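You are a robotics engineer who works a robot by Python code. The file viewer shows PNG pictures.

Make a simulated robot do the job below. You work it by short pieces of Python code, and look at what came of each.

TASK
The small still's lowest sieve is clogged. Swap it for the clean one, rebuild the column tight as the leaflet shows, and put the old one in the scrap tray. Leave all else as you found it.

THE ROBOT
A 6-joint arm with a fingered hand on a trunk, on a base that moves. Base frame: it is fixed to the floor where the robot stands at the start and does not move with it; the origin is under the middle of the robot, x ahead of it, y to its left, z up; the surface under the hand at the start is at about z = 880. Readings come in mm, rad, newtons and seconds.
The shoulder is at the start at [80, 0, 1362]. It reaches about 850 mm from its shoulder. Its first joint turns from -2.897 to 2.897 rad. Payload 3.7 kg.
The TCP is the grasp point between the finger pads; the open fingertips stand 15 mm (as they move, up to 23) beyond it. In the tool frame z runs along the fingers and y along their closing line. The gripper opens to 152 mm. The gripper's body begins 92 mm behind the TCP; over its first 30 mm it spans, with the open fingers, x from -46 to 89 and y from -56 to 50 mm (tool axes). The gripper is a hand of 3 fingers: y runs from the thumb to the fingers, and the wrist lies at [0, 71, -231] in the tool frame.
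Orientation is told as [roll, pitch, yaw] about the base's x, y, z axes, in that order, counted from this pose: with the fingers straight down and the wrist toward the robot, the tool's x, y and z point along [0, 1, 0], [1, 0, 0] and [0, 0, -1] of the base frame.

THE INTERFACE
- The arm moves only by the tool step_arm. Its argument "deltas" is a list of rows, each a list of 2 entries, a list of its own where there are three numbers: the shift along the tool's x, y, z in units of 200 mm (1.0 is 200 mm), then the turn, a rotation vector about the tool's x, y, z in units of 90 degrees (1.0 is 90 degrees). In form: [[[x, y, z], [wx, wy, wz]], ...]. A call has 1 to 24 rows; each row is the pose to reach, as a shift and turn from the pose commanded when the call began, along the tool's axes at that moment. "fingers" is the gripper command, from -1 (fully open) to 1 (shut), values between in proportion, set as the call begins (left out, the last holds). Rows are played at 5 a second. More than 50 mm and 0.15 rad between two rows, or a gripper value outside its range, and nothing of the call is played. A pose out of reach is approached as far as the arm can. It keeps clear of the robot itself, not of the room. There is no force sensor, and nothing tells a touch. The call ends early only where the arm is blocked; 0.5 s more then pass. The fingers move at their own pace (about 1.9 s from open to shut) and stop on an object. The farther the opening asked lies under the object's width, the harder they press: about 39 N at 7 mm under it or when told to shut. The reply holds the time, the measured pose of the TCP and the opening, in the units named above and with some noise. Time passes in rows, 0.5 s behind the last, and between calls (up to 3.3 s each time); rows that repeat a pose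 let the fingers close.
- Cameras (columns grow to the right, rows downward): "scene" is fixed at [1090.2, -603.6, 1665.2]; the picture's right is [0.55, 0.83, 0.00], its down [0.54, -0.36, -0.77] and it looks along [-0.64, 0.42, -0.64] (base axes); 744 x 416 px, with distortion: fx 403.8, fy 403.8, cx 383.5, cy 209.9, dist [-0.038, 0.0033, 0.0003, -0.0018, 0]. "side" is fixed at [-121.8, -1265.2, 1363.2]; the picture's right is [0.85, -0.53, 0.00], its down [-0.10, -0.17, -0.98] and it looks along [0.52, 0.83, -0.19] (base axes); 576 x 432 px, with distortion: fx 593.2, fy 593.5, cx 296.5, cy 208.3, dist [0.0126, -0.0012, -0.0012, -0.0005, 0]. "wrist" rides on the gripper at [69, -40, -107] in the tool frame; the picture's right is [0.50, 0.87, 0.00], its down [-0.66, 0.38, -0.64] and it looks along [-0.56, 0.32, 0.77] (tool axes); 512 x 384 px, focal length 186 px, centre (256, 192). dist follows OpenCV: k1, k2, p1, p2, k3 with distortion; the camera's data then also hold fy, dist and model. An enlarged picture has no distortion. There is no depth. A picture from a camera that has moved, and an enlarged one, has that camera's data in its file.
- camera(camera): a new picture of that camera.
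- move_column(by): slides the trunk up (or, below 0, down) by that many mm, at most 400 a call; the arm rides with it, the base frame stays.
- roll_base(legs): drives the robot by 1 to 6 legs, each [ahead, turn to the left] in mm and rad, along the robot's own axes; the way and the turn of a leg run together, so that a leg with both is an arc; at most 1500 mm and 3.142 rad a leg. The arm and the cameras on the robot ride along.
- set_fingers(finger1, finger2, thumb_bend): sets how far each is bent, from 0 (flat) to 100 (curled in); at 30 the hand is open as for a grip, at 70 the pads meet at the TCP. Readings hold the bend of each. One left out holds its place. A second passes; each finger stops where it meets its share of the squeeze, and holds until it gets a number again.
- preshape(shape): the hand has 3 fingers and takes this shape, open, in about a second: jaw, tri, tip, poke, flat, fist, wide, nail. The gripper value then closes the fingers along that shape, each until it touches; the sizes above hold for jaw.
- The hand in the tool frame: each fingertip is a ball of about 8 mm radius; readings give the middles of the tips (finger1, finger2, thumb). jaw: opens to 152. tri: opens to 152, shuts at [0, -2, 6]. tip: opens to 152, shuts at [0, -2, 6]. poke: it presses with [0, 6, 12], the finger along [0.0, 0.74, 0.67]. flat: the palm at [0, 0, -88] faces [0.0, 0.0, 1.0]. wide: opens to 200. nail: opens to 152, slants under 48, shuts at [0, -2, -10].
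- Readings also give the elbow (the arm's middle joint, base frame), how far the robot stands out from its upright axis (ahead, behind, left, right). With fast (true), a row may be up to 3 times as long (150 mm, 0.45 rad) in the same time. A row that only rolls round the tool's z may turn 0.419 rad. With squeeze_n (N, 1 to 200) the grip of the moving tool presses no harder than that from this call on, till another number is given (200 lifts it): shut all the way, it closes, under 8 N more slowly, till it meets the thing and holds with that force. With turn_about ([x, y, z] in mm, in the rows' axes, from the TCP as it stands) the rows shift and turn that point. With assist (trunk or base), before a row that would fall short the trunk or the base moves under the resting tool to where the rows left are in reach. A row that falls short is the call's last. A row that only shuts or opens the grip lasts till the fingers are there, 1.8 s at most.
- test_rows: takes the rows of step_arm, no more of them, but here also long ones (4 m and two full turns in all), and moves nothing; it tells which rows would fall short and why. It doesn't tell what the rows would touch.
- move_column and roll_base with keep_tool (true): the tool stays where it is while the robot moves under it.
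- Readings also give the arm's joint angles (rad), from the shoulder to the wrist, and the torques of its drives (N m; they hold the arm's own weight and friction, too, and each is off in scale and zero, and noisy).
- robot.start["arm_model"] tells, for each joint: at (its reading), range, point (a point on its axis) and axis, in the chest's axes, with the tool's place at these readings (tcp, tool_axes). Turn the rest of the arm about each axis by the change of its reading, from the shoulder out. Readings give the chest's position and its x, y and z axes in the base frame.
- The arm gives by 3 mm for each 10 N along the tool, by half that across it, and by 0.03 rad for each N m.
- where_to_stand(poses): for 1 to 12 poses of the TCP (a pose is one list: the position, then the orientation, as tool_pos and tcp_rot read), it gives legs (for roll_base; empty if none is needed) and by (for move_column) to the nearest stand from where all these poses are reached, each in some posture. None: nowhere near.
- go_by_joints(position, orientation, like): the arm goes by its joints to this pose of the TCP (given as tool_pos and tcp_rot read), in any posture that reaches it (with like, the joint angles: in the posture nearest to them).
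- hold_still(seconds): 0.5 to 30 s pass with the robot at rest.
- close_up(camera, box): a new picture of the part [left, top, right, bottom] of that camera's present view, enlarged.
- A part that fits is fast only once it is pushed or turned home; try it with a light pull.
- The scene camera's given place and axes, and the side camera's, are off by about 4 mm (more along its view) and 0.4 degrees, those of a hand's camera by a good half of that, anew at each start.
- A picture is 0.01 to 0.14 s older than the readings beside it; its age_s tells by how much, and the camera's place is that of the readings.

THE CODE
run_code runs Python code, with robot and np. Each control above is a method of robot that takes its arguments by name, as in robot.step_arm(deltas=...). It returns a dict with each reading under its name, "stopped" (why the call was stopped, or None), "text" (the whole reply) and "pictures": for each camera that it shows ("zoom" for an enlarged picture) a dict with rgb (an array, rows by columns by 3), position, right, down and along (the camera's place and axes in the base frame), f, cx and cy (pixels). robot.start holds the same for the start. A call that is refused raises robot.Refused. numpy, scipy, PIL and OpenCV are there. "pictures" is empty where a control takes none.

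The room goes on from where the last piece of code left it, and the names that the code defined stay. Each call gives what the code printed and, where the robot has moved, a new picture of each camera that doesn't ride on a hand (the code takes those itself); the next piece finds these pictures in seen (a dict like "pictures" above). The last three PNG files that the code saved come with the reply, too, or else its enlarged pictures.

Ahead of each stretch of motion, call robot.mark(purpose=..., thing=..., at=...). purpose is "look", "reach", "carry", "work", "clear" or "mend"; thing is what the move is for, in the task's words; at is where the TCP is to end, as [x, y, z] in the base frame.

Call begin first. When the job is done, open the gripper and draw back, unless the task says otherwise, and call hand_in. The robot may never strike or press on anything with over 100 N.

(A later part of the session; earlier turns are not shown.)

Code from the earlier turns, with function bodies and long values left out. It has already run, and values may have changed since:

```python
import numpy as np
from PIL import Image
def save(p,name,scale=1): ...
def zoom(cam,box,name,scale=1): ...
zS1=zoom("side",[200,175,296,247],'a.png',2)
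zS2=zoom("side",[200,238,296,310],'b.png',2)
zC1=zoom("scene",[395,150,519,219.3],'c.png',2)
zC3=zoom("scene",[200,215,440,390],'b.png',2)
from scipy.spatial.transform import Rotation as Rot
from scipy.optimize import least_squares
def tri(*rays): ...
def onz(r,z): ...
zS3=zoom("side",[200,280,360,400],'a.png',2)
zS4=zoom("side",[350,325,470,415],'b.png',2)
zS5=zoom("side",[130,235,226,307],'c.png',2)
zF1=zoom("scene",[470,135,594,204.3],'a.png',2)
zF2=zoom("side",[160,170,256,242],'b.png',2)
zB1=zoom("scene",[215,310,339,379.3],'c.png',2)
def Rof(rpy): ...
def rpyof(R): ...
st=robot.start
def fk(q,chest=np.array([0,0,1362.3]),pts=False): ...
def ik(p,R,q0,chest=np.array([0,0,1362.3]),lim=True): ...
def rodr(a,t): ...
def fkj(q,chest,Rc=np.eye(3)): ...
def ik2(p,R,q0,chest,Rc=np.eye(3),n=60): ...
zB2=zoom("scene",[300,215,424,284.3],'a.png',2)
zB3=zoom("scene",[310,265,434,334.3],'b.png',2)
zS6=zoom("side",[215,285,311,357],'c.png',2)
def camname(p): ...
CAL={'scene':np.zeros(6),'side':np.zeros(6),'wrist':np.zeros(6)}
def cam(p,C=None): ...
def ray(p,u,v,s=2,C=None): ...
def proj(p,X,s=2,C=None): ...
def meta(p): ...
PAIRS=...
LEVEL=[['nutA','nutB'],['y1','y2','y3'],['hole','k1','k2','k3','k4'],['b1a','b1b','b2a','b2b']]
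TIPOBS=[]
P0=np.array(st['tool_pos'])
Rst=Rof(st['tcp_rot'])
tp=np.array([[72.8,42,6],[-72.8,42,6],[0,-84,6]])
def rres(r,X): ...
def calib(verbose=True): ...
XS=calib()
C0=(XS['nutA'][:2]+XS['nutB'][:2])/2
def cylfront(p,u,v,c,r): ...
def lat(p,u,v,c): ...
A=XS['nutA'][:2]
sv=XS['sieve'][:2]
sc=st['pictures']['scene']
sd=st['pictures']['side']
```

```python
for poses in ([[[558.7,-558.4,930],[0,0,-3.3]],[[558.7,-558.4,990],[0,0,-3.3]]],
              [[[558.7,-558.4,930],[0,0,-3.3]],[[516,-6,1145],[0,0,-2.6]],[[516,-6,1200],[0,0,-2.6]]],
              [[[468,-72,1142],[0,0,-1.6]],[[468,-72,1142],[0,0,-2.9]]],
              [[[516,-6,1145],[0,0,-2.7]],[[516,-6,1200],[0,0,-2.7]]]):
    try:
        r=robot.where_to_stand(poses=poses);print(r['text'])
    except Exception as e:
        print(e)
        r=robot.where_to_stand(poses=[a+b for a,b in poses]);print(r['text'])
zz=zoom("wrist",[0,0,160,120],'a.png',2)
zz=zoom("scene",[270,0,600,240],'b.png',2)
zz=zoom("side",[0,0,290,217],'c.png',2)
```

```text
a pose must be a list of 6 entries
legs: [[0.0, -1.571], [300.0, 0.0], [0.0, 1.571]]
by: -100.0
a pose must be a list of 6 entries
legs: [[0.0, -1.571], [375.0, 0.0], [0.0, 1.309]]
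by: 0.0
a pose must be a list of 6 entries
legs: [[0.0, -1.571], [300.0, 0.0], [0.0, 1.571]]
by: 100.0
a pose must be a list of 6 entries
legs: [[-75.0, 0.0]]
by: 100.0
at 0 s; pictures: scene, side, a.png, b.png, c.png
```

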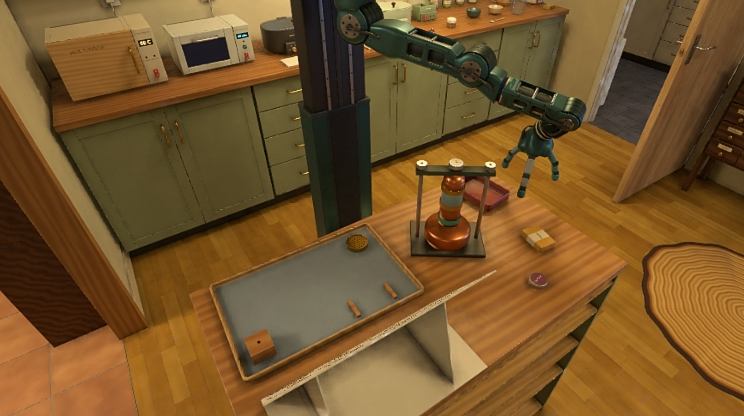

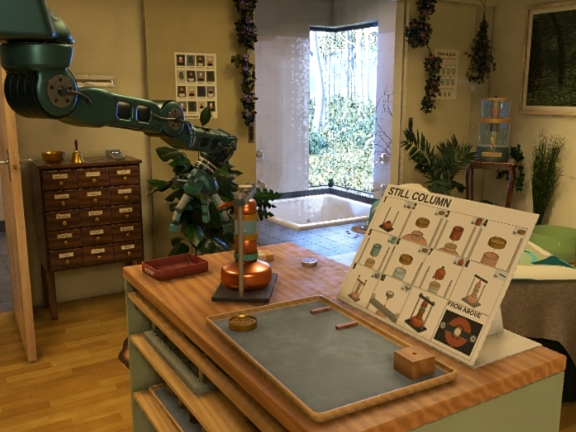

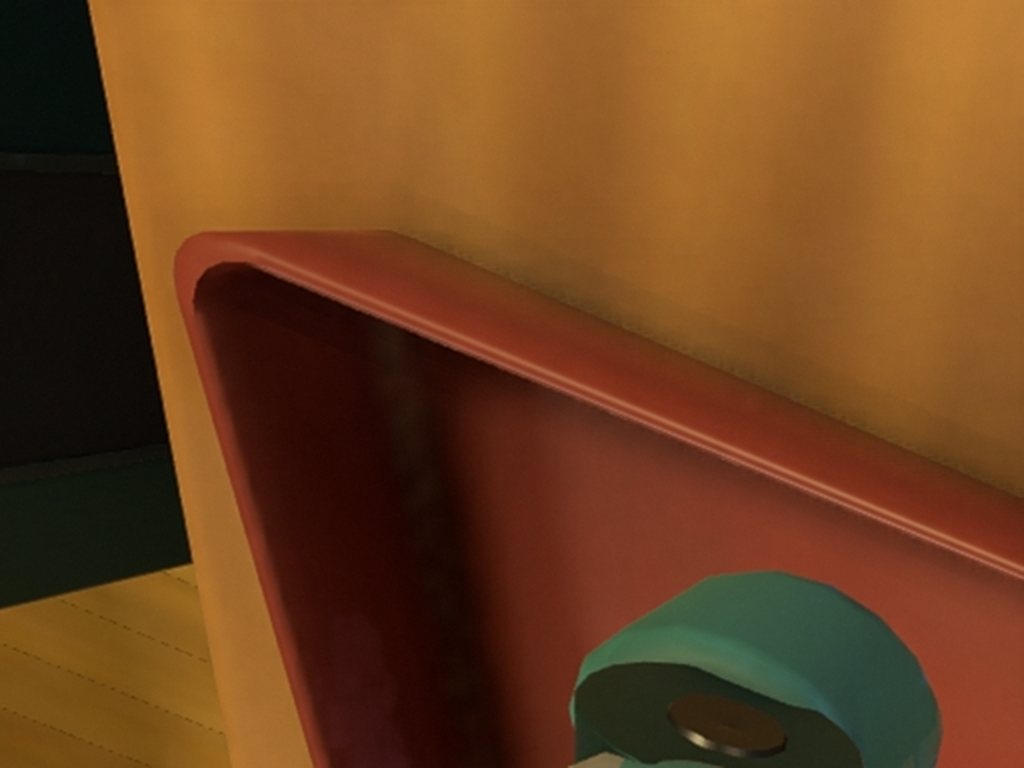

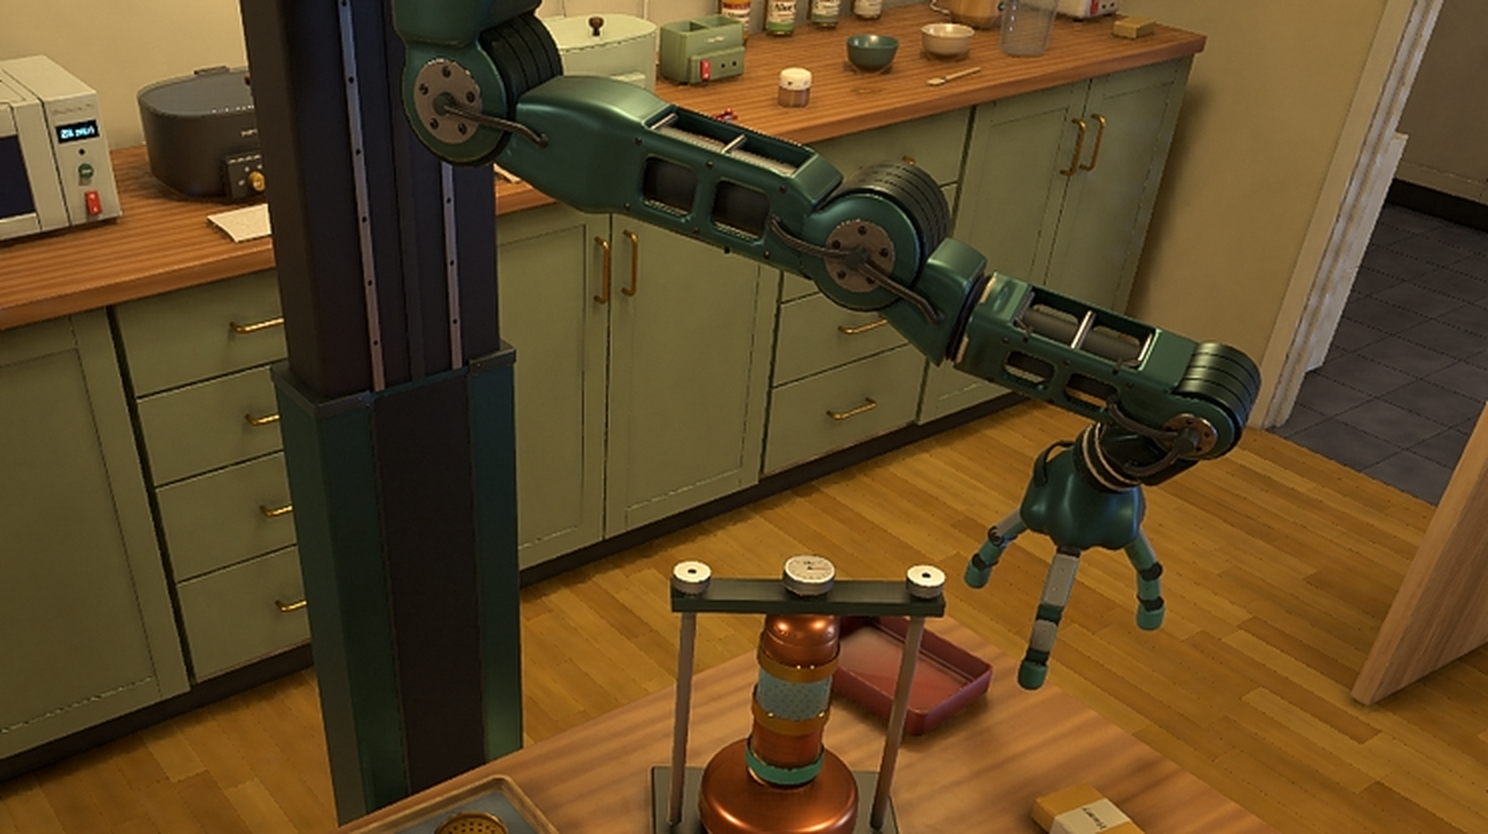

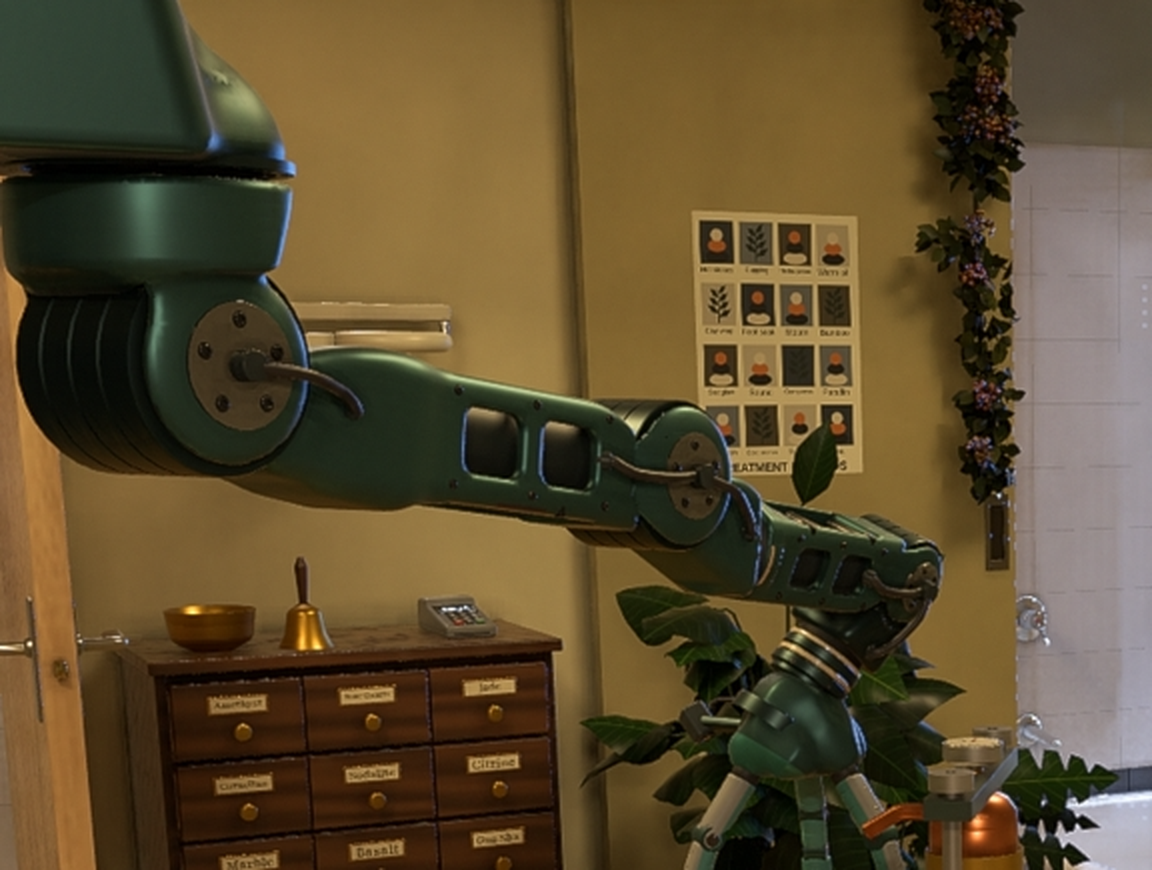

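```python
def legs_end(legs,s=(0,0,0)):
    x,y,h=s
    for d,t in legs:
        if abs(t)<1e-6: x+=d*np.cos(h);y+=d*np.sin(h)
        else:
            x+=d/t*(np.sin(h+t)-np.sin(h));y-=d/t*(np.cos(h+t)-np.cos(h));h+=t
    return np.array([x,y,h])
for p in ([740,0,1100,0,0,-2.8],[780,0,1100,0,0,-2.8],[820,0,1100,0,0,-2.8],[880,0,1100,0,0,-2.8],[600,-500,1000,0,0,-3.4],[650,-500,1000,0,0,-3.4],[400,-700,1000,0,0,-3.6],[300,-760,1000,0,0,-3.9],[100,-760,1000,0,0,-4.2],[0,-900,1000,0,0,-4.2],[300,760,1000,0,0,-1.5]):
    r=robot.where_to_stand(poses=[p]);print(p,r['text'].replace('\n',' '),legs_end(r['legs']) if r.get('legs') else None)
```

```text
[740, 0, 1100, 0, 0, -2.8] legs: None by: None None
[780, 0, 1100, 0, 0, -2.8] legs: None by: None None
[820, 0, 1100, 0, 0, -2.8] legs: None by: None None
[880, 0, 1100, 0, 0, -2.8] legs: None by: None None
[600, -500, 1000, 0, 0, -3.4] legs: [[0.0, -1.571], [450.0, 0.0], [0.0, 1.571]] by: 0.0 [  -0.09 -450.      0.  ]
[650, -500, 1000, 0, 0, -3.4] legs: [[0.0, -1.571], [450.0, 0.0], [0.0, 1.571]] by: -100.0 [  -0.09 -450.      0.  ]
[400, -700, 1000, 0, 0, -3.6] legs: [[0.0, -1.571], [300.0, 0.0], [0.0, 1.571]] by: 0.0 [  -0.06 -300.      0.  ]
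[300, -760, 1000, 0, 0, -3.9] legs: [[0.0, -1.571], [300.0, 0.0], [0.0, 1.571]] by: 0.0 [  -0.06 -300.      0.  ]
[100, -760, 1000, 0, 0, -4.2] legs: [[0.0, -1.571], [225.0, 0.0], [0.0, 1.571]] by: -100.0 [  -0.05 -225.      0.  ]
[0, -900, 1000, 0, 0, -4.2] legs: [[0.0, 1.374], [-382.4, 0.0], [0.0, -1.374]] by: 0.0 [ -74.77 -375.02    0.  ]
[300, 760, 1000, 0, 0, -1.5] legs: [[0.0, -1.571], [-300.0, 0.0], [0.0, 1.571]] by: 0.0 [  0.06 300.     0.  ]
at 0 s; pictures: scene, side
```

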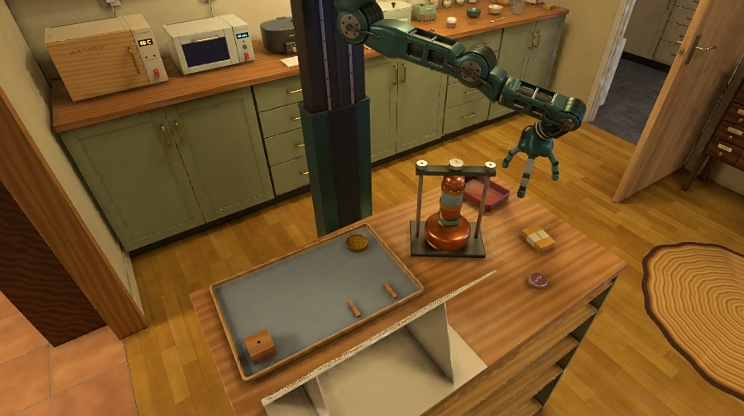

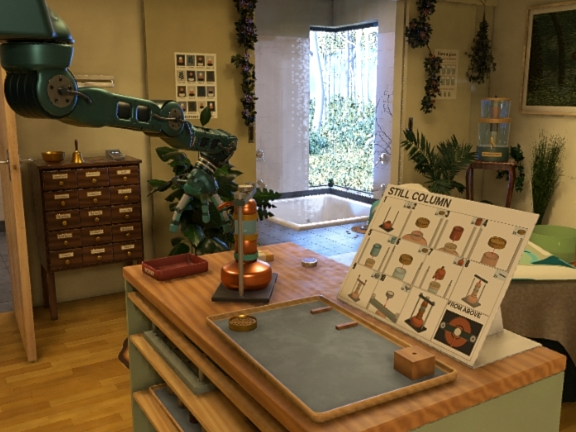

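```python
zW=zoom("side",[140,105,280,210],'a.png',2)
from PIL import ImageDraw
def overlay(p,name,polys=(),pts=(),s=2):
    im=Image.fromarray(np.asarray(p['rgb']).astype(np.uint8));im=im.resize((int(im.width*s),int(im.height*s)),Image.LANCZOS);d=ImageDraw.Draw(im)
    for P,c in polys: d.line([tuple(x) for x in proj(p,np.array(P),s)],fill=c,width=1)
    for X,c in pts:
        u,v=proj(p,X,s);d.line([u-5,v,u+5,v],fill=c);d.line([u,v-5,u,v+5],fill=c)
    im.save(name)
def circ(c,r,z,n=72): 
    a=np.linspace(0,2*np.pi,n+1);return np.c_[c[0]+r*np.cos(a),c[1]+r*np.sin(a),np.full(n+1,z)]
overlay(zW,'a.png',[(circ(P0,76,P0[2]+h),c) for h,c in ((100,'red'),(150,'yellow'),(200,'cyan'))],[(P0+Rst@np.array([0,71,-231]),'white'),(P0+Rst@np.array([69,-40,-107]),'white')])
overlay(zoom("scene",[455,75,615,165],'b.png'),'b.png',[(circ(P0,76,P0[2]+h),c) for h,c in ((100,'red'),(150,'yellow'),(200,'cyan'))],[(P0+Rst@np.array([0,71,-231]),'white'),(P0+Rst@np.array([69,-40,-107]),'white')])
print([onz(ray(sc,u,v,1),0) for u,v in ((130,257),(300,197),(400,158),(540,103),(145,325),(0,390),(615,200))])
```

```text
[array([-1028.95,  -910.95,     0.  ]), array([-1000.14,   124.48,     0.  ]), array([-1019.74,   965.44,     0.  ]), array([-1064.13,  2630.18,    -0.  ]), array([-494.2 , -921.01,    0.  ]), array([ -489.08, -1484.72,     0.  ]), array([ 199.87, 1849.31,    0.  ])]
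at 0 s; pictures: a.png, b.png
```

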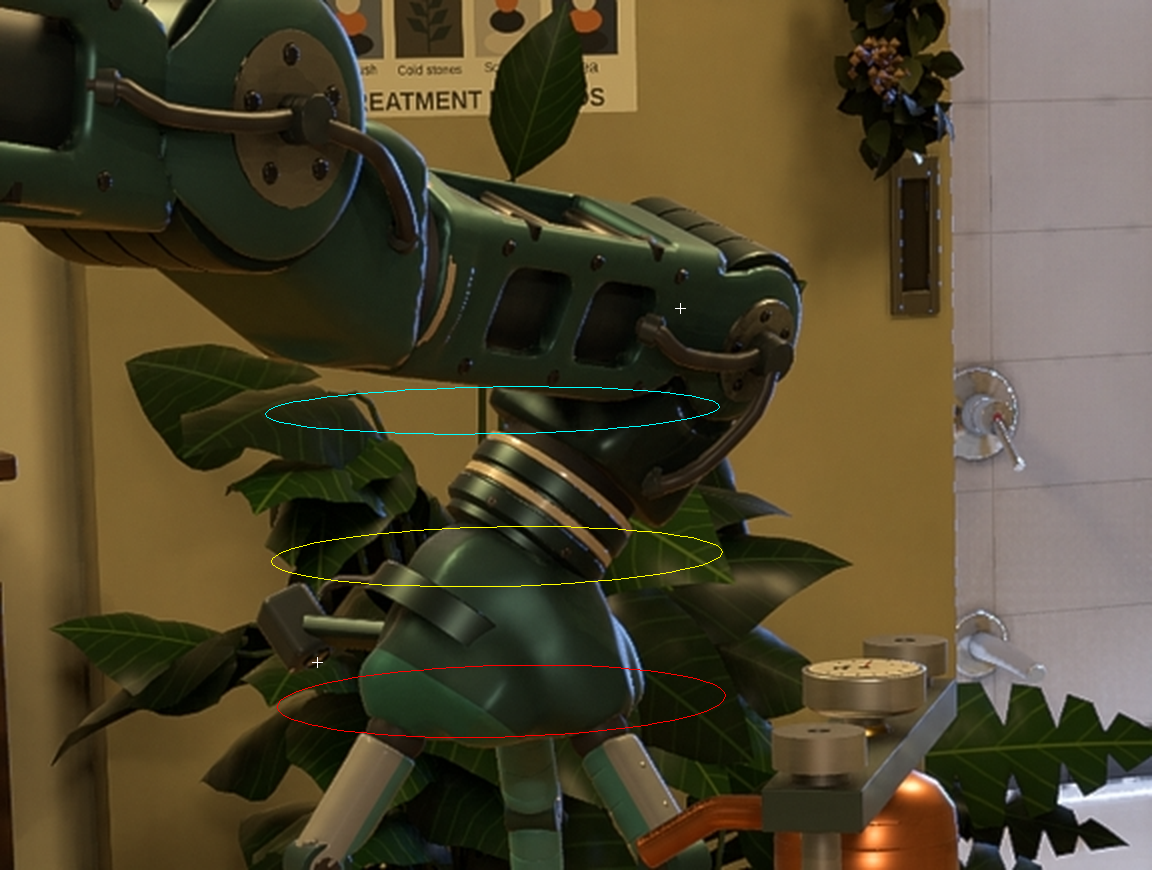

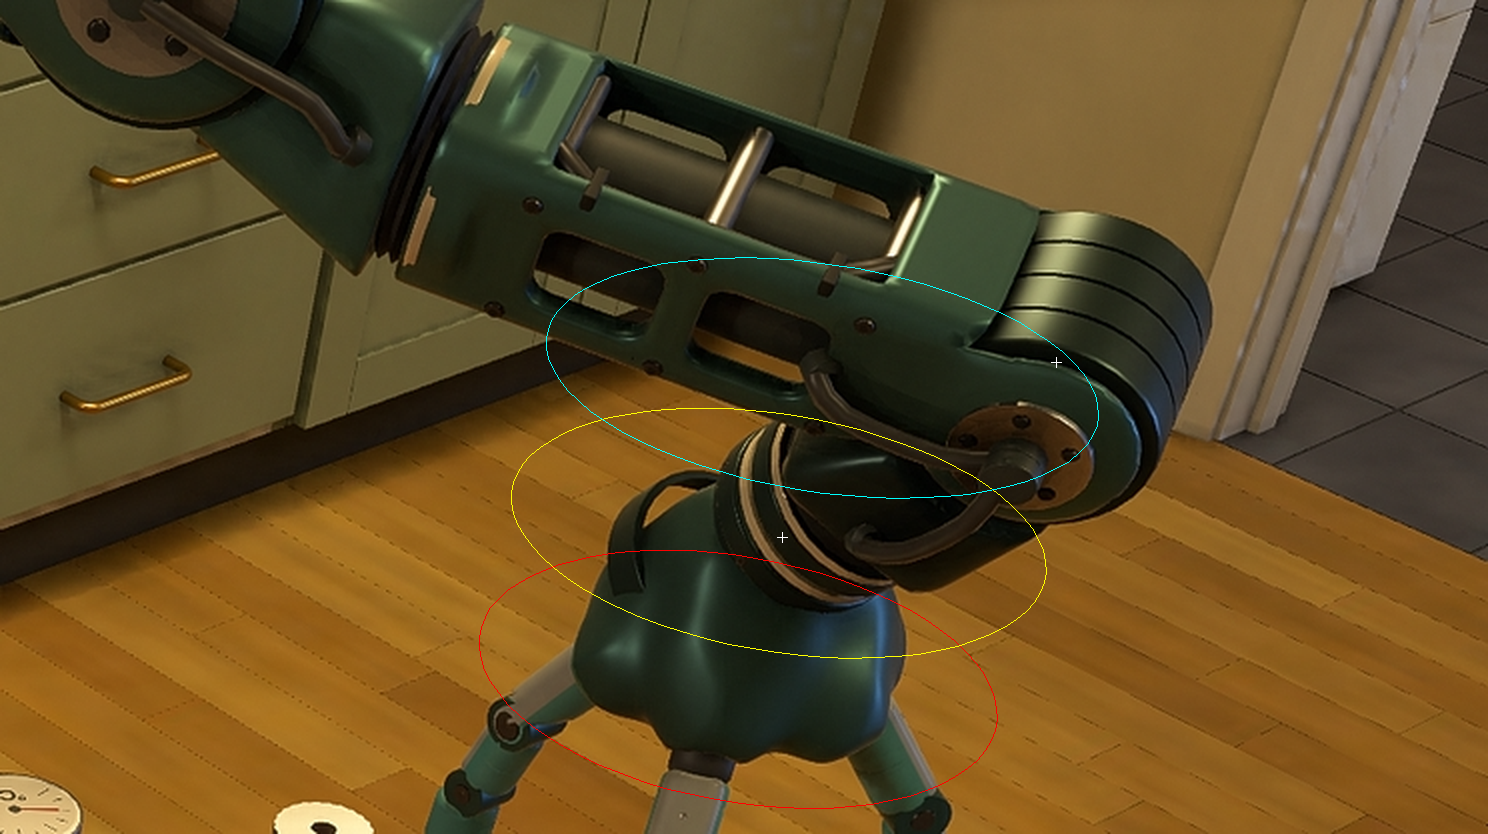

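```python
def Ry(deg): return Rof([0,0,np.radians(deg)])
def reach(p,yaw,chest,hd=0):
    Rc=Rot.from_euler('z',hd).as_matrix()
    S=np.array(chest[:2])+Rc[:2,:2]@[80,0]
    az=np.arctan2(p[1]-S[1],p[0]-S[0]);rel=np.radians(yaw)-az
    q,e=ik2(np.array(p,float),Ry(yaw),np.array([-(az-hd),1,0,0.8,0.5,-1.5,np.clip(-rel,-2.9,2.9)]),chest,Rc)
    return q,e
def yawrange(p,chest,hd=0):
    ok=[y for y in range(-230,-20,3) if reach(p,y,chest,hd)[1]<0.3]
    return (ok[0],ok[-1]) if ok else None
for bx,by in ((-15,-250),(-115,-250),(-10,-230)):
  print('base',bx,by)
  for name,p,hs in (('thermo',[516,-6,1147],(1475,1400)),('thermo up',[516,-6,1200],(1475,1400)),('nutA',[468,-72,1142],(1475,)),('nutA up',[468,-72,1170],(1475,)),('nutB',[564,60,1142],(1475,)),('nutB up',[564,60,1170],(1475,)),
     ('block',[559,-558,935],(1475,1400,1350)),('block up',[559,-558,1000],(1475,1400,1350)),('bars',[570,-290,910],(1400,1360)),('old',[516,-6,984],(1475,1400)),('clean',[396,-222,907],(1475,1400)),('scrap',[417,223,910],(1475,1400)),('mat',[450,-450,907],(1475,1400))):
    if bx==-115 and 'nut' not in name: continue
    print('  ',name,[(h,yawrange(p,[bx,by,h])) for h in hs])
```

```text
base -15 -250
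   thermo [(1475, (-140, -71)), (1400, (-137, -89))]
   thermo up [(1475, (-140, -83)), (1400, (-137, -113))]
   nutA [(1475, (-143, -95))]
   nutA up [(1475, (-143, -107))]
   nutB [(1475, (-140, -53))]
   nutB up [(1475, (-137, -50))]
   block [(1475, (-206, -182)), (1400, (-203, -143)), (1350, (-203, -128))]
   block up [(1475, (-206, -149)), (1400, (-203, -125)), (1350, (-203, -116))]
   bars [(1400, (-176, -62)), (1360, (-176, -41))]
   old [(1475, (-143, -35)), (1400, (-143, -44))]
   clean [(1475, (-167, -65)), (1400, (-167, -86))]
   scrap [(1475, None), (1400, (-119, -77))]
   mat [(1475, (-200, -23)), (1400, (-200, -101))]
base -115 -250
   nutA [(1475, (-149, -71))]
   nutA up [(1475, (-149, -77))]
   nutB [(1475, None)]
   nutB up [(1475, None)]
base -10 -230
   thermo [(1475, (-143, -77)), (1400, (-140, -98))]
   thermo up [(1475, (-140, -92)), (1400, (-137, -137))]
   nutA [(1475, (-146, -101))]
   nutA up [(1475, (-146, -113))]
   nutB [(1475, (-140, -44))]
   nutB up [(1475, (-140, -38))]
   block [(1475, (-209, -194)), (1400, (-206, -152)), (1350, (-206, -137))]
   block up [(1475, (-206, -155)), (1400, (-206, -134)), (1350, (-206, -122))]
   bars [(1400, (-179, -62)), (1360, (-179, -38))]
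   old [(1475, (-146, -23)), (1400, (-143, -53))]
   clean [(1475, (-173, -68)), (1400, (-170, -92))]
   scrap [(1475, (-122, -104)), (1400, (-119, -59))]
   mat [(1475, (-203, -53)), (1400, (-203, -104))]
at 0 s; pictures: none, as the robot has not moved
```

```python
class S: pass
S.P=np.array([525.2,286.4,987.8]);S.R=Ry(0);S.log=[]
def yawof(R): return np.degrees(np.arctan2(R[1,1],R[0,1]))
def show(r,full=False):
    S.last=r
    if full: print(r['text']);return
    P=np.array(r['tool_pos']);R=Rof(r['tcp_rot'])
    print('t',r['t'],'pos',P,'err',P-S.P,'rot err deg',np.degrees(Rot.from_matrix(R@S.R.T).as_rotvec()),'yaw',round(yawof(R),1),'gap',r['finger_gap'],'stop',r['stopped'])
    print('   tips',r['fingertips'],'q',r['joint angles'],'tau',r['joint torques'],'chest',r['chest position'])
def deltas(poses):
    return [[list(map(float,S.R.T@(P-S.P)/200)),list(map(float,Rot.from_matrix(S.R.T@R).as_rotvec()/(np.pi/2)))] for P,R in poses]
def G(gap): return float(np.clip(1-2*gap/152,-1,1))
def play(poses,gap=None,quiet=False,**kw):
    assert 1<=len(poses)<=24,len(poses)
    if gap is not None: kw['fingers']=G(gap)
    r=robot.step_arm(deltas=deltas(poses),**kw)
    S.P,S.R=np.array(poses[-1][0],float),poses[-1][1]
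    S.last=r;S.log.append((S.P.copy(),S.R.copy(),{k:v for k,v in r.items() if k!='pictures'}))
    if not quiet: show(r)
    if r['stopped']: print('STOPPED',r['text'])
    return r
def test(poses):
    r=robot.test_rows(deltas=deltas(poses));print(r['text']);return r
def seg(keys,ang=0.14,P=None,R=None):
    # keys: (P,R or yaw,step mm per row); straight pieces
    P=S.P if P is None else P;R=S.R if R is None else R;out=[]
    for Pk,Rk,stp in keys:
        Pk=np.array(Pk,float);Rk=R if Rk is None else (Ry(Rk) if np.isscalar(Rk) else Rk)
        w=Rot.from_matrix(Rk@R.T).as_rotvec()
        n=max(1,int(np.ceil(max(np.linalg.norm(Pk-P)/stp,np.linalg.norm(w)/ang)-1e-6)))
        for i in range(1,n+1): out.append((P+(Pk-P)*i/n,Rot.from_rotvec(w*i/n).as_matrix()@R))
        P,R=Pk,Rk
    return out
robot.mark(purpose="reach",thing="thermometer",at=[516,-6,1146])
r=robot.move_column(by=113);S.P=S.P+[0,0,113];show(r,True)
n=16
rows=[]
for i in range(1,n+1):
    s=i/n;zz=s*s*(3-2*s) if s<1 else 1
    rows.append((S.P+(np.array([531,244,1200])-S.P)*np.array([s,s,s**1.6]),Ry(-120*s)))
test(rows)
```

```text
t: 2.0
tool_pos: [525.1, 287.0, 1099.6]
tcp_rot: [0.002, -0.002, 0.0]
finger_gap: 151.8
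shape: jaw
bend: [30.0, 30.0, 30.0]
fingertips: [[72.8, 41.9, 5.7], [-73.6, 42.0, 6.2], [0.3, -84.1, 6.5]]
joint angles: [-0.508, 1.272, 0.0, 0.136, 0.353, -2.012, 0.559]
joint torques: [0.77, 18.65, -0.44, 4.43, 0.13, -0.46, 0.08]
elbow: [372.6, 162.6, 1407.0]
trunk travel left (down, up): [-835.0, 5.0]
robot x, y, heading: [-5.1, 1.1, 0.001]
stands out: [656.0, 268.0, 382.0, 304.0]
chest position: [1.2, 0.3, 1473.7]
chest axes: [[1.0, 0.0, -0.0001], [0.0, 1.0, -0.0001], [0.0001, 0.0001, 1.0]]
would fall short: row 2, 3, 4, 5, 6, 7, 8, 9, 10, 11, 12, 13, 14, 15, 16 (row 2: joint 3 at its end (1 is at the shoulder); short by 5.0 mm and 0.14 rad; another posture of the arm reaches the last pose; with assist the robot looks for a place from which the rows are in reach)
fingertips at the last pose, as now bent (base frame): [[573.0, 171.0, 1194.0], [446.0, 244.0, 1194.0], [572.0, 317.0, 1194.0]]
at 2 s; pictures: scene, side
```

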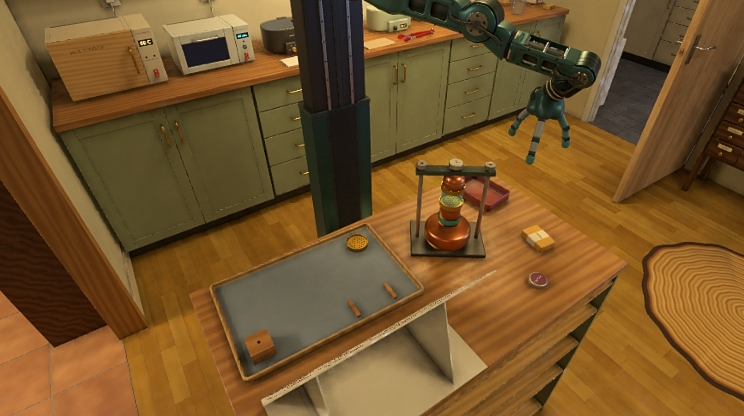

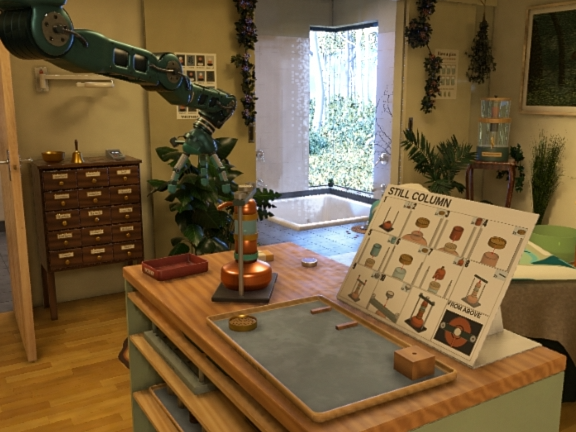

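```python
z=zoom("scene",[395,150,519,219.3],'a.png',1.5)
q,e=reach([531,244,1200],-120,[0,0,1474]);print(q,e)
q0=np.array(S.last['joint angles'])
for s in np.linspace(0,1,9):
    p,R=fk(q0+(q-q0)*s,np.array([0,0,1474]));print(round(s,2),p,np.degrees(rpyof(R)))
```

```text
[-0.41  0.76  0.    1.69  0.4  -1.84  2.74] 9.120269198512202e-05
0.0 [ 524.59  286.89 1099.37] [ 0.11 -0.18  0.01]
0.12 [ 557.79  276.22 1104.99] [ -3.83  -7.48 -13.51]
0.25 [ 580.09  264.1  1115.51] [ -4.72 -13.83 -28.07]
0.38 [ 591.37  252.27 1128.57] [ -3.06 -18.16 -43.88]
0.5 [ 592.53  242.48 1142.42] [  0.12 -19.66 -60.53]
0.62 [ 585.19  236.18 1156.13] [  3.26 -18.02 -77.1 ]
0.75 [ 571.3   234.3  1169.67] [  4.85 -13.6  -92.68]
0.88 [ 552.75  237.09 1183.85] [   3.91   -7.24 -106.91]
1.0 [ 531.  244. 1200.] [   0.    0. -120.]
at 2 s; pictures: a.png
```

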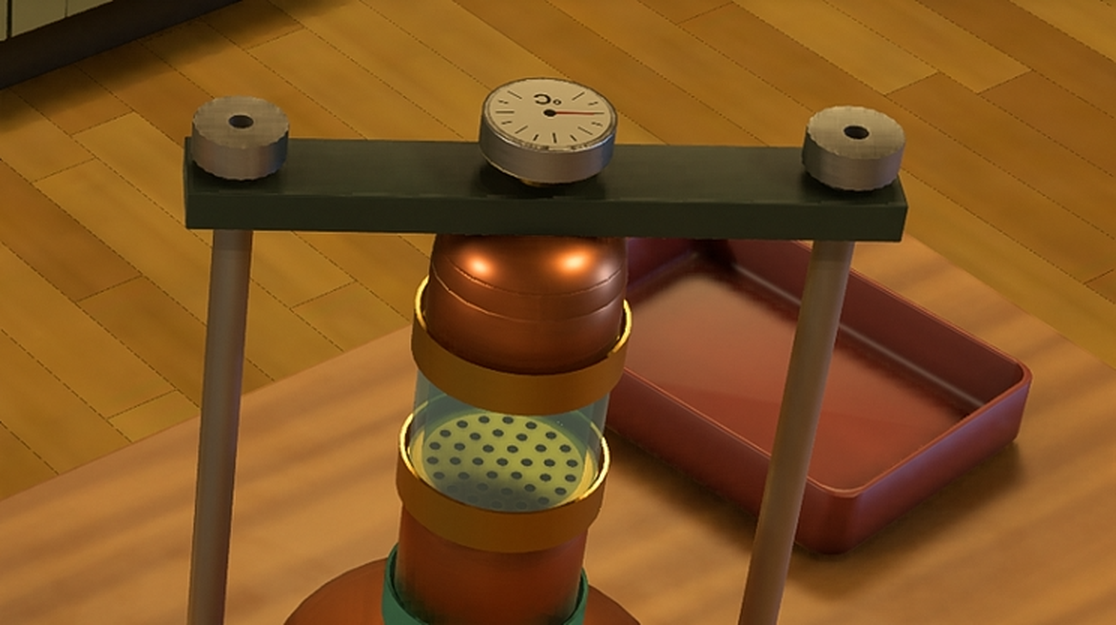

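```python
r=robot.go_by_joints(position=[531,244,1200],orientation=[0,0,float(np.radians(-120))],like=[float(x) for x in q])
S.P=np.array([531,244,1200.]);S.R=Ry(-120);show(r,True);show(r)
def tips(r):
    P=np.array(r['tool_pos']);R=Rof(r['tcp_rot']);return np.array([P+R@np.array(t) for t in r['fingertips']])
def look(camn,X,name=None,w=None,s=2):
    # enlarged picture about the point X
    base=st['pictures'][camn] if camn!='wrist' else None
    u,v=proj(base,X,1)
    if camn=='scene':
        w=w or 124;h=w*416/744;W,H=744,416
        x=(u-base['cx'])/base['f'];y=(v-base['cy'])/base['f'];k=1-0.038*(x*x+y*y);u=base['cx']+x*k*base['f'];v=base['cy']+y*k*base['f']
    else: w=w or 96;h=w*0.75;W,H=576,432
    l=float(np.clip(u-w/2,0,W-w));t=float(np.clip(v-h/2,0,H-h))
    p=robot.close_up(camera=camn,box=[l,t,l+w,t+h])['pictures']['zoom']
    if name: save(p,name,s)
    return p
for k in range(4):
    w=robot.camera(camera='wrist')['pictures']['wrist'];print(w['position'],w['along'])
save(w,'c.png',2)
```

```text
t: 5.1
tool_pos: [531.2, 243.2, 1199.6]
tcp_rot: [0.003, 0.001, -2.093]
finger_gap: 151.8
shape: jaw
bend: [30.0, 30.0, 30.0]
fingertips: [[72.8, 41.9, 5.7], [-73.6, 42.0, 6.2], [0.3, -84.1, 6.5]]
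joint angles: [-0.414, 0.759, 0.0, 1.695, 0.403, -1.836, 2.74]
joint torques: [1.19, 15.21, -0.1, 4.57, 0.11, 0.43, 0.13]
elbow: [317.5, 105.9, 1251.8]
trunk travel left (down, up): [-835.0, 5.0]
robot x, y, heading: [-5.1, 1.1, 0.001]
stands out: [641.0, 268.0, 329.0, 304.0]
chest position: [1.0, 0.2, 1473.4]
chest axes: [[1.0, 0.0, 0.0], [0.0, 1.0, -0.0001], [0.0, 0.0001, 1.0]]
t 5.1 pos [ 531.2  243.2 1199.6] err [ 0.2 -0.8 -0.4] rot err deg [-0.04 -0.18  0.08] yaw -119.9 gap 151.8 stop None
   tips [[72.8, 41.9, 5.7], [-73.6, 42.0, 6.2], [0.3, -84.1, 6.5]] q [-0.414, 0.759, 0.0, 1.695, 0.403, -1.836, 2.74] tau [1.19, 15.21, -0.1, 4.57, 0.11, 0.43, 0.13] chest [1.0, 0.2, 1473.4]
[ 611.   242.7 1306.2] [-0.64 -0.   -0.77]
[ 611.   242.7 1306.2] [-0.64 -0.   -0.77]
[ 611.   242.7 1306.2] [-0.64 -0.   -0.77]
[ 611.   242.7 1306.2] [-0.64 -0.   -0.77]
at 5 s; pictures: scene, side, c.png
```

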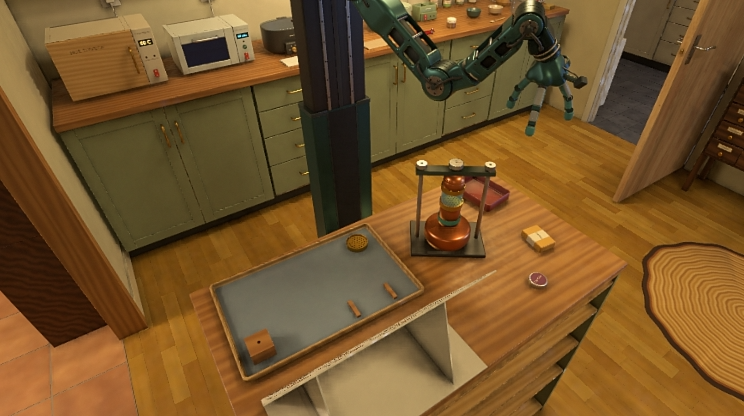

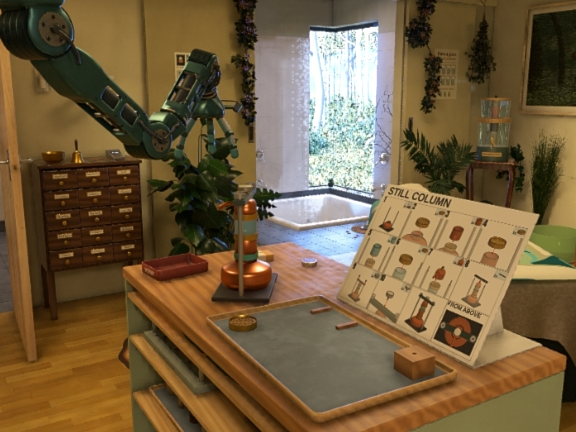

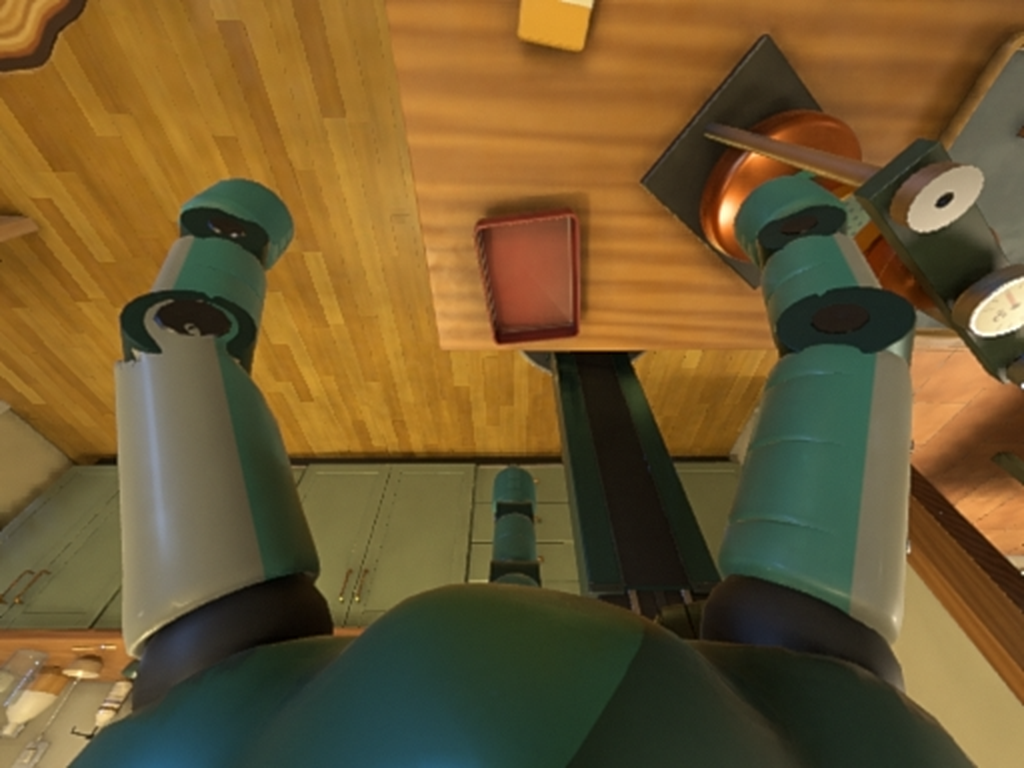

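```python
zb=zoom("wrist",[245,150,341,222],'a.png',2)
T=tips(S.last);r1=S.last
zF3=look('scene',T.mean(0),'b.png');zF4=look('side',T.mean(0),'c.png')
print(proj(zF3,T),proj(zF4,T))
overlay(zb,'a.png',[(circ([0,0],268,z),c) for z,c in ((100,'red'),(250,'yellow'))])
```

```text
[[ 660.49  589.43]
 [ 435.74  281.89]
 [1108.68  411.53]] [[882.29 449.73]
 [221.48 455.95]
 [615.58 398.54]]
at 5 s; pictures: b.png, c.png, a.png
```

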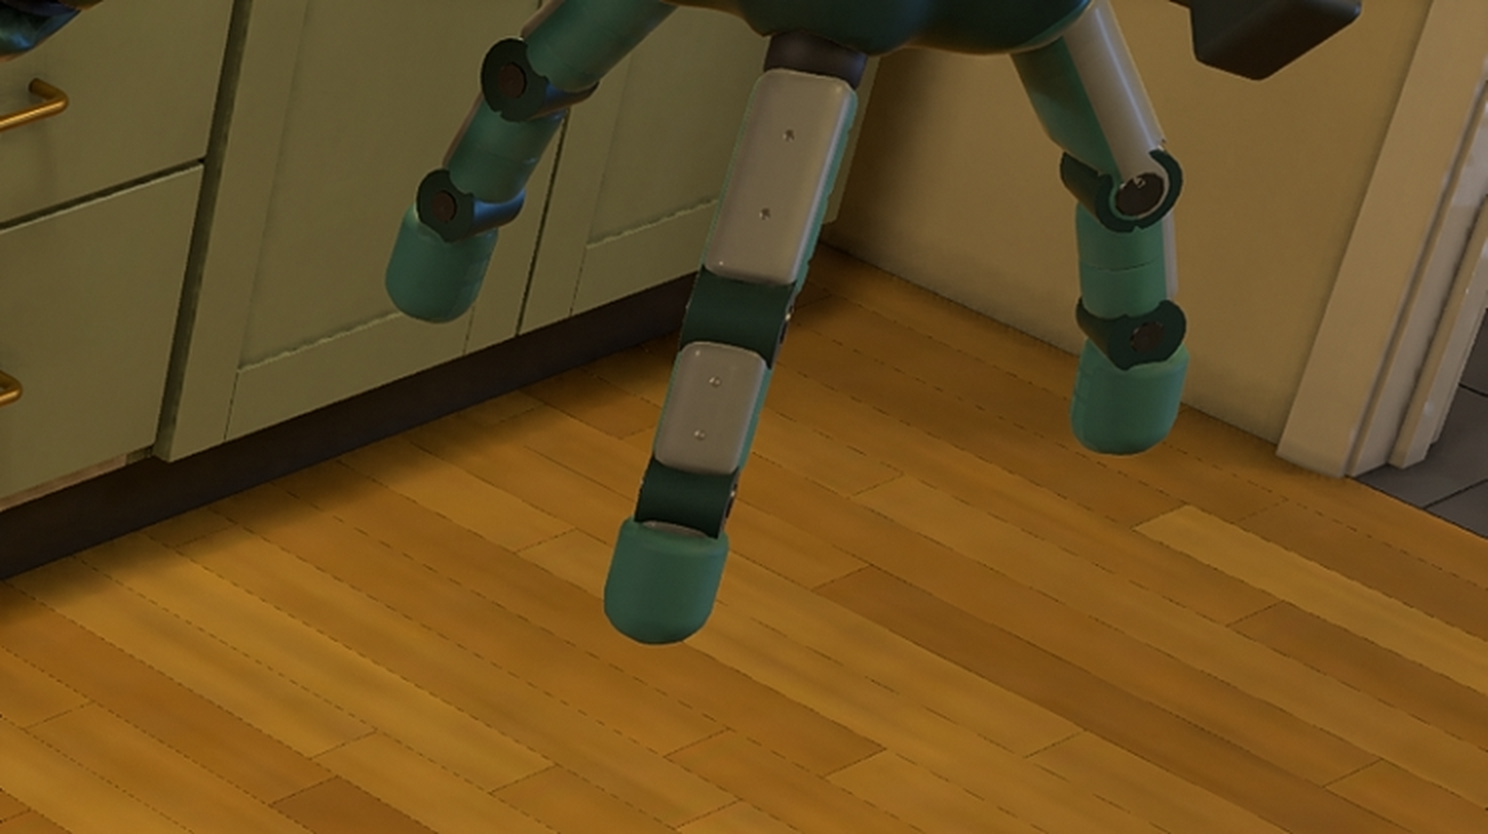

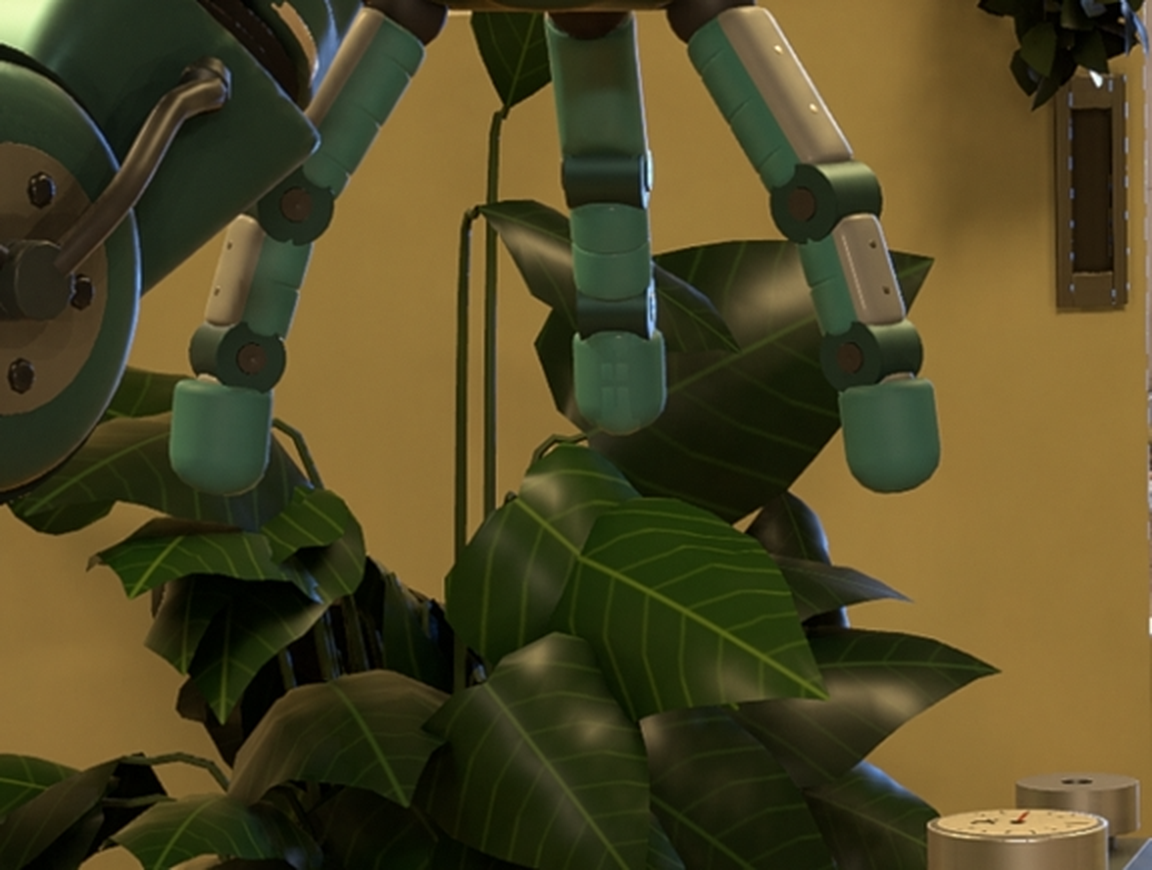

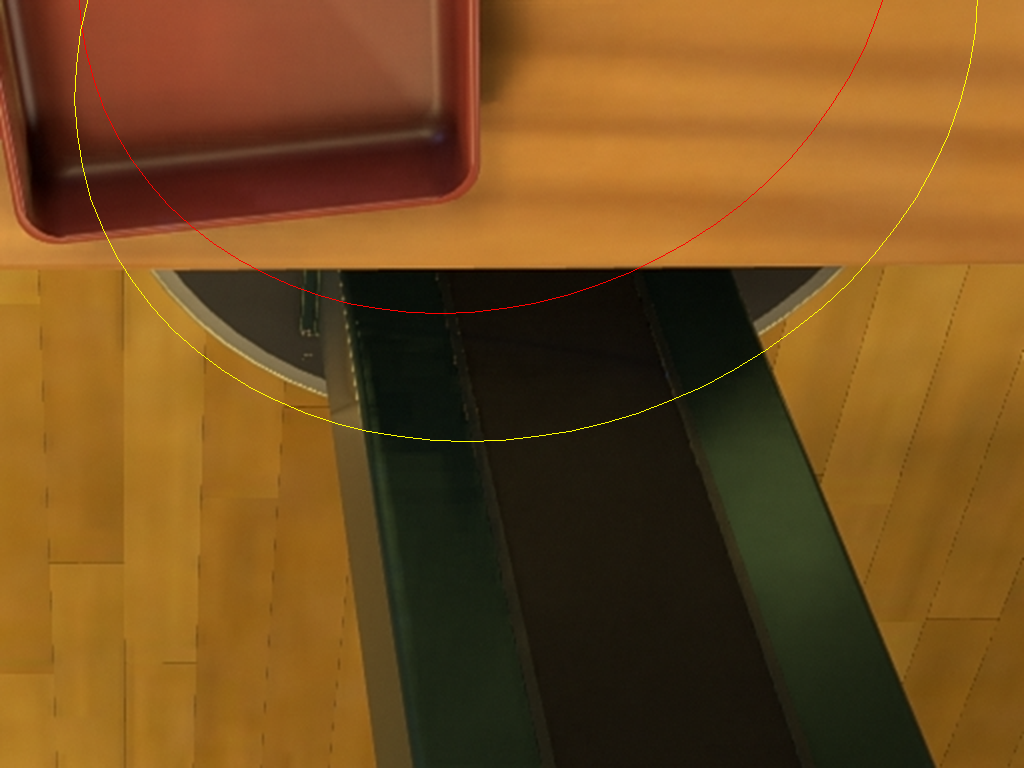

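```python
T=np.array(r1['fingertips']);P1=np.array(r1['tool_pos']);R1=Rof(r1['tcp_rot'])
for z,uv in ((zF3,[(659,590),(437,272),(1124,403)]),(zF4,[(892,445),(217,447),(620,390)])):
    for k in range(3): TIPOBS.append((meta(z),uv[k][0],uv[k][1],P1,R1,tp[k]))
legs=[[-188,0],[0,-1.2],[194,0],[130,1.2]];print(legs_end(legs))
robot.mark(purpose="reach",thing="thermometer",at=[516,-6,1146])
r=robot.roll_base(legs=legs);show(r,True)
T=tips(r);r2=r
zF5=look('scene',T.mean(0)-[0,0,15],'a.png',w=140);zF6=look('side',T.mean(0)-[0,0,15],'b.png',w=110)
print(proj(zF5,T),proj(zF6,T))
w=robot.camera(camera='wrist')['pictures']['wrist'];save(w,'c.png',2)
```

```text
[ -16.73 -249.89    0.  ]
t: 14.3
tool_pos: [514.7, 0.5, 1199.8]
tcp_rot: [-0.001, -0.004, -2.082]
finger_gap: 151.8
shape: jaw
bend: [30.0, 30.0, 30.0]
fingertips: [[72.8, 41.9, 5.7], [-73.6, 42.0, 6.2], [0.3, -84.1, 6.5]]
joint angles: [-0.415, 0.759, 0.0, 1.691, 0.405, -1.836, 2.74]
joint torques: [0.37, 15.39, -0.26, 4.19, 0.2, 0.63, 0.07]
elbow: [301.1, -141.6, 1251.6]
trunk travel left (down, up): [-835.0, 5.0]
robot x, y, heading: [-12.7, -250.3, 0.01]
stands out: [641.0, 268.0, 330.0, 304.0]
chest position: [-14.4, -249.9, 1474.4]
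chest axes: [[0.9999, 0.0128, -0.0004], [-0.0128, 0.9999, -0.0003], [0.0004, 0.0003, 1.0]]
[[ 625.88  546.21]
 [ 495.66  207.36]
 [1122.13  348.63]] [[895.59 387.45]
 [231.79 392.32]
 [590.81 330.08]]
at 14 s; pictures: scene, side, a.png, b.png, c.png
```

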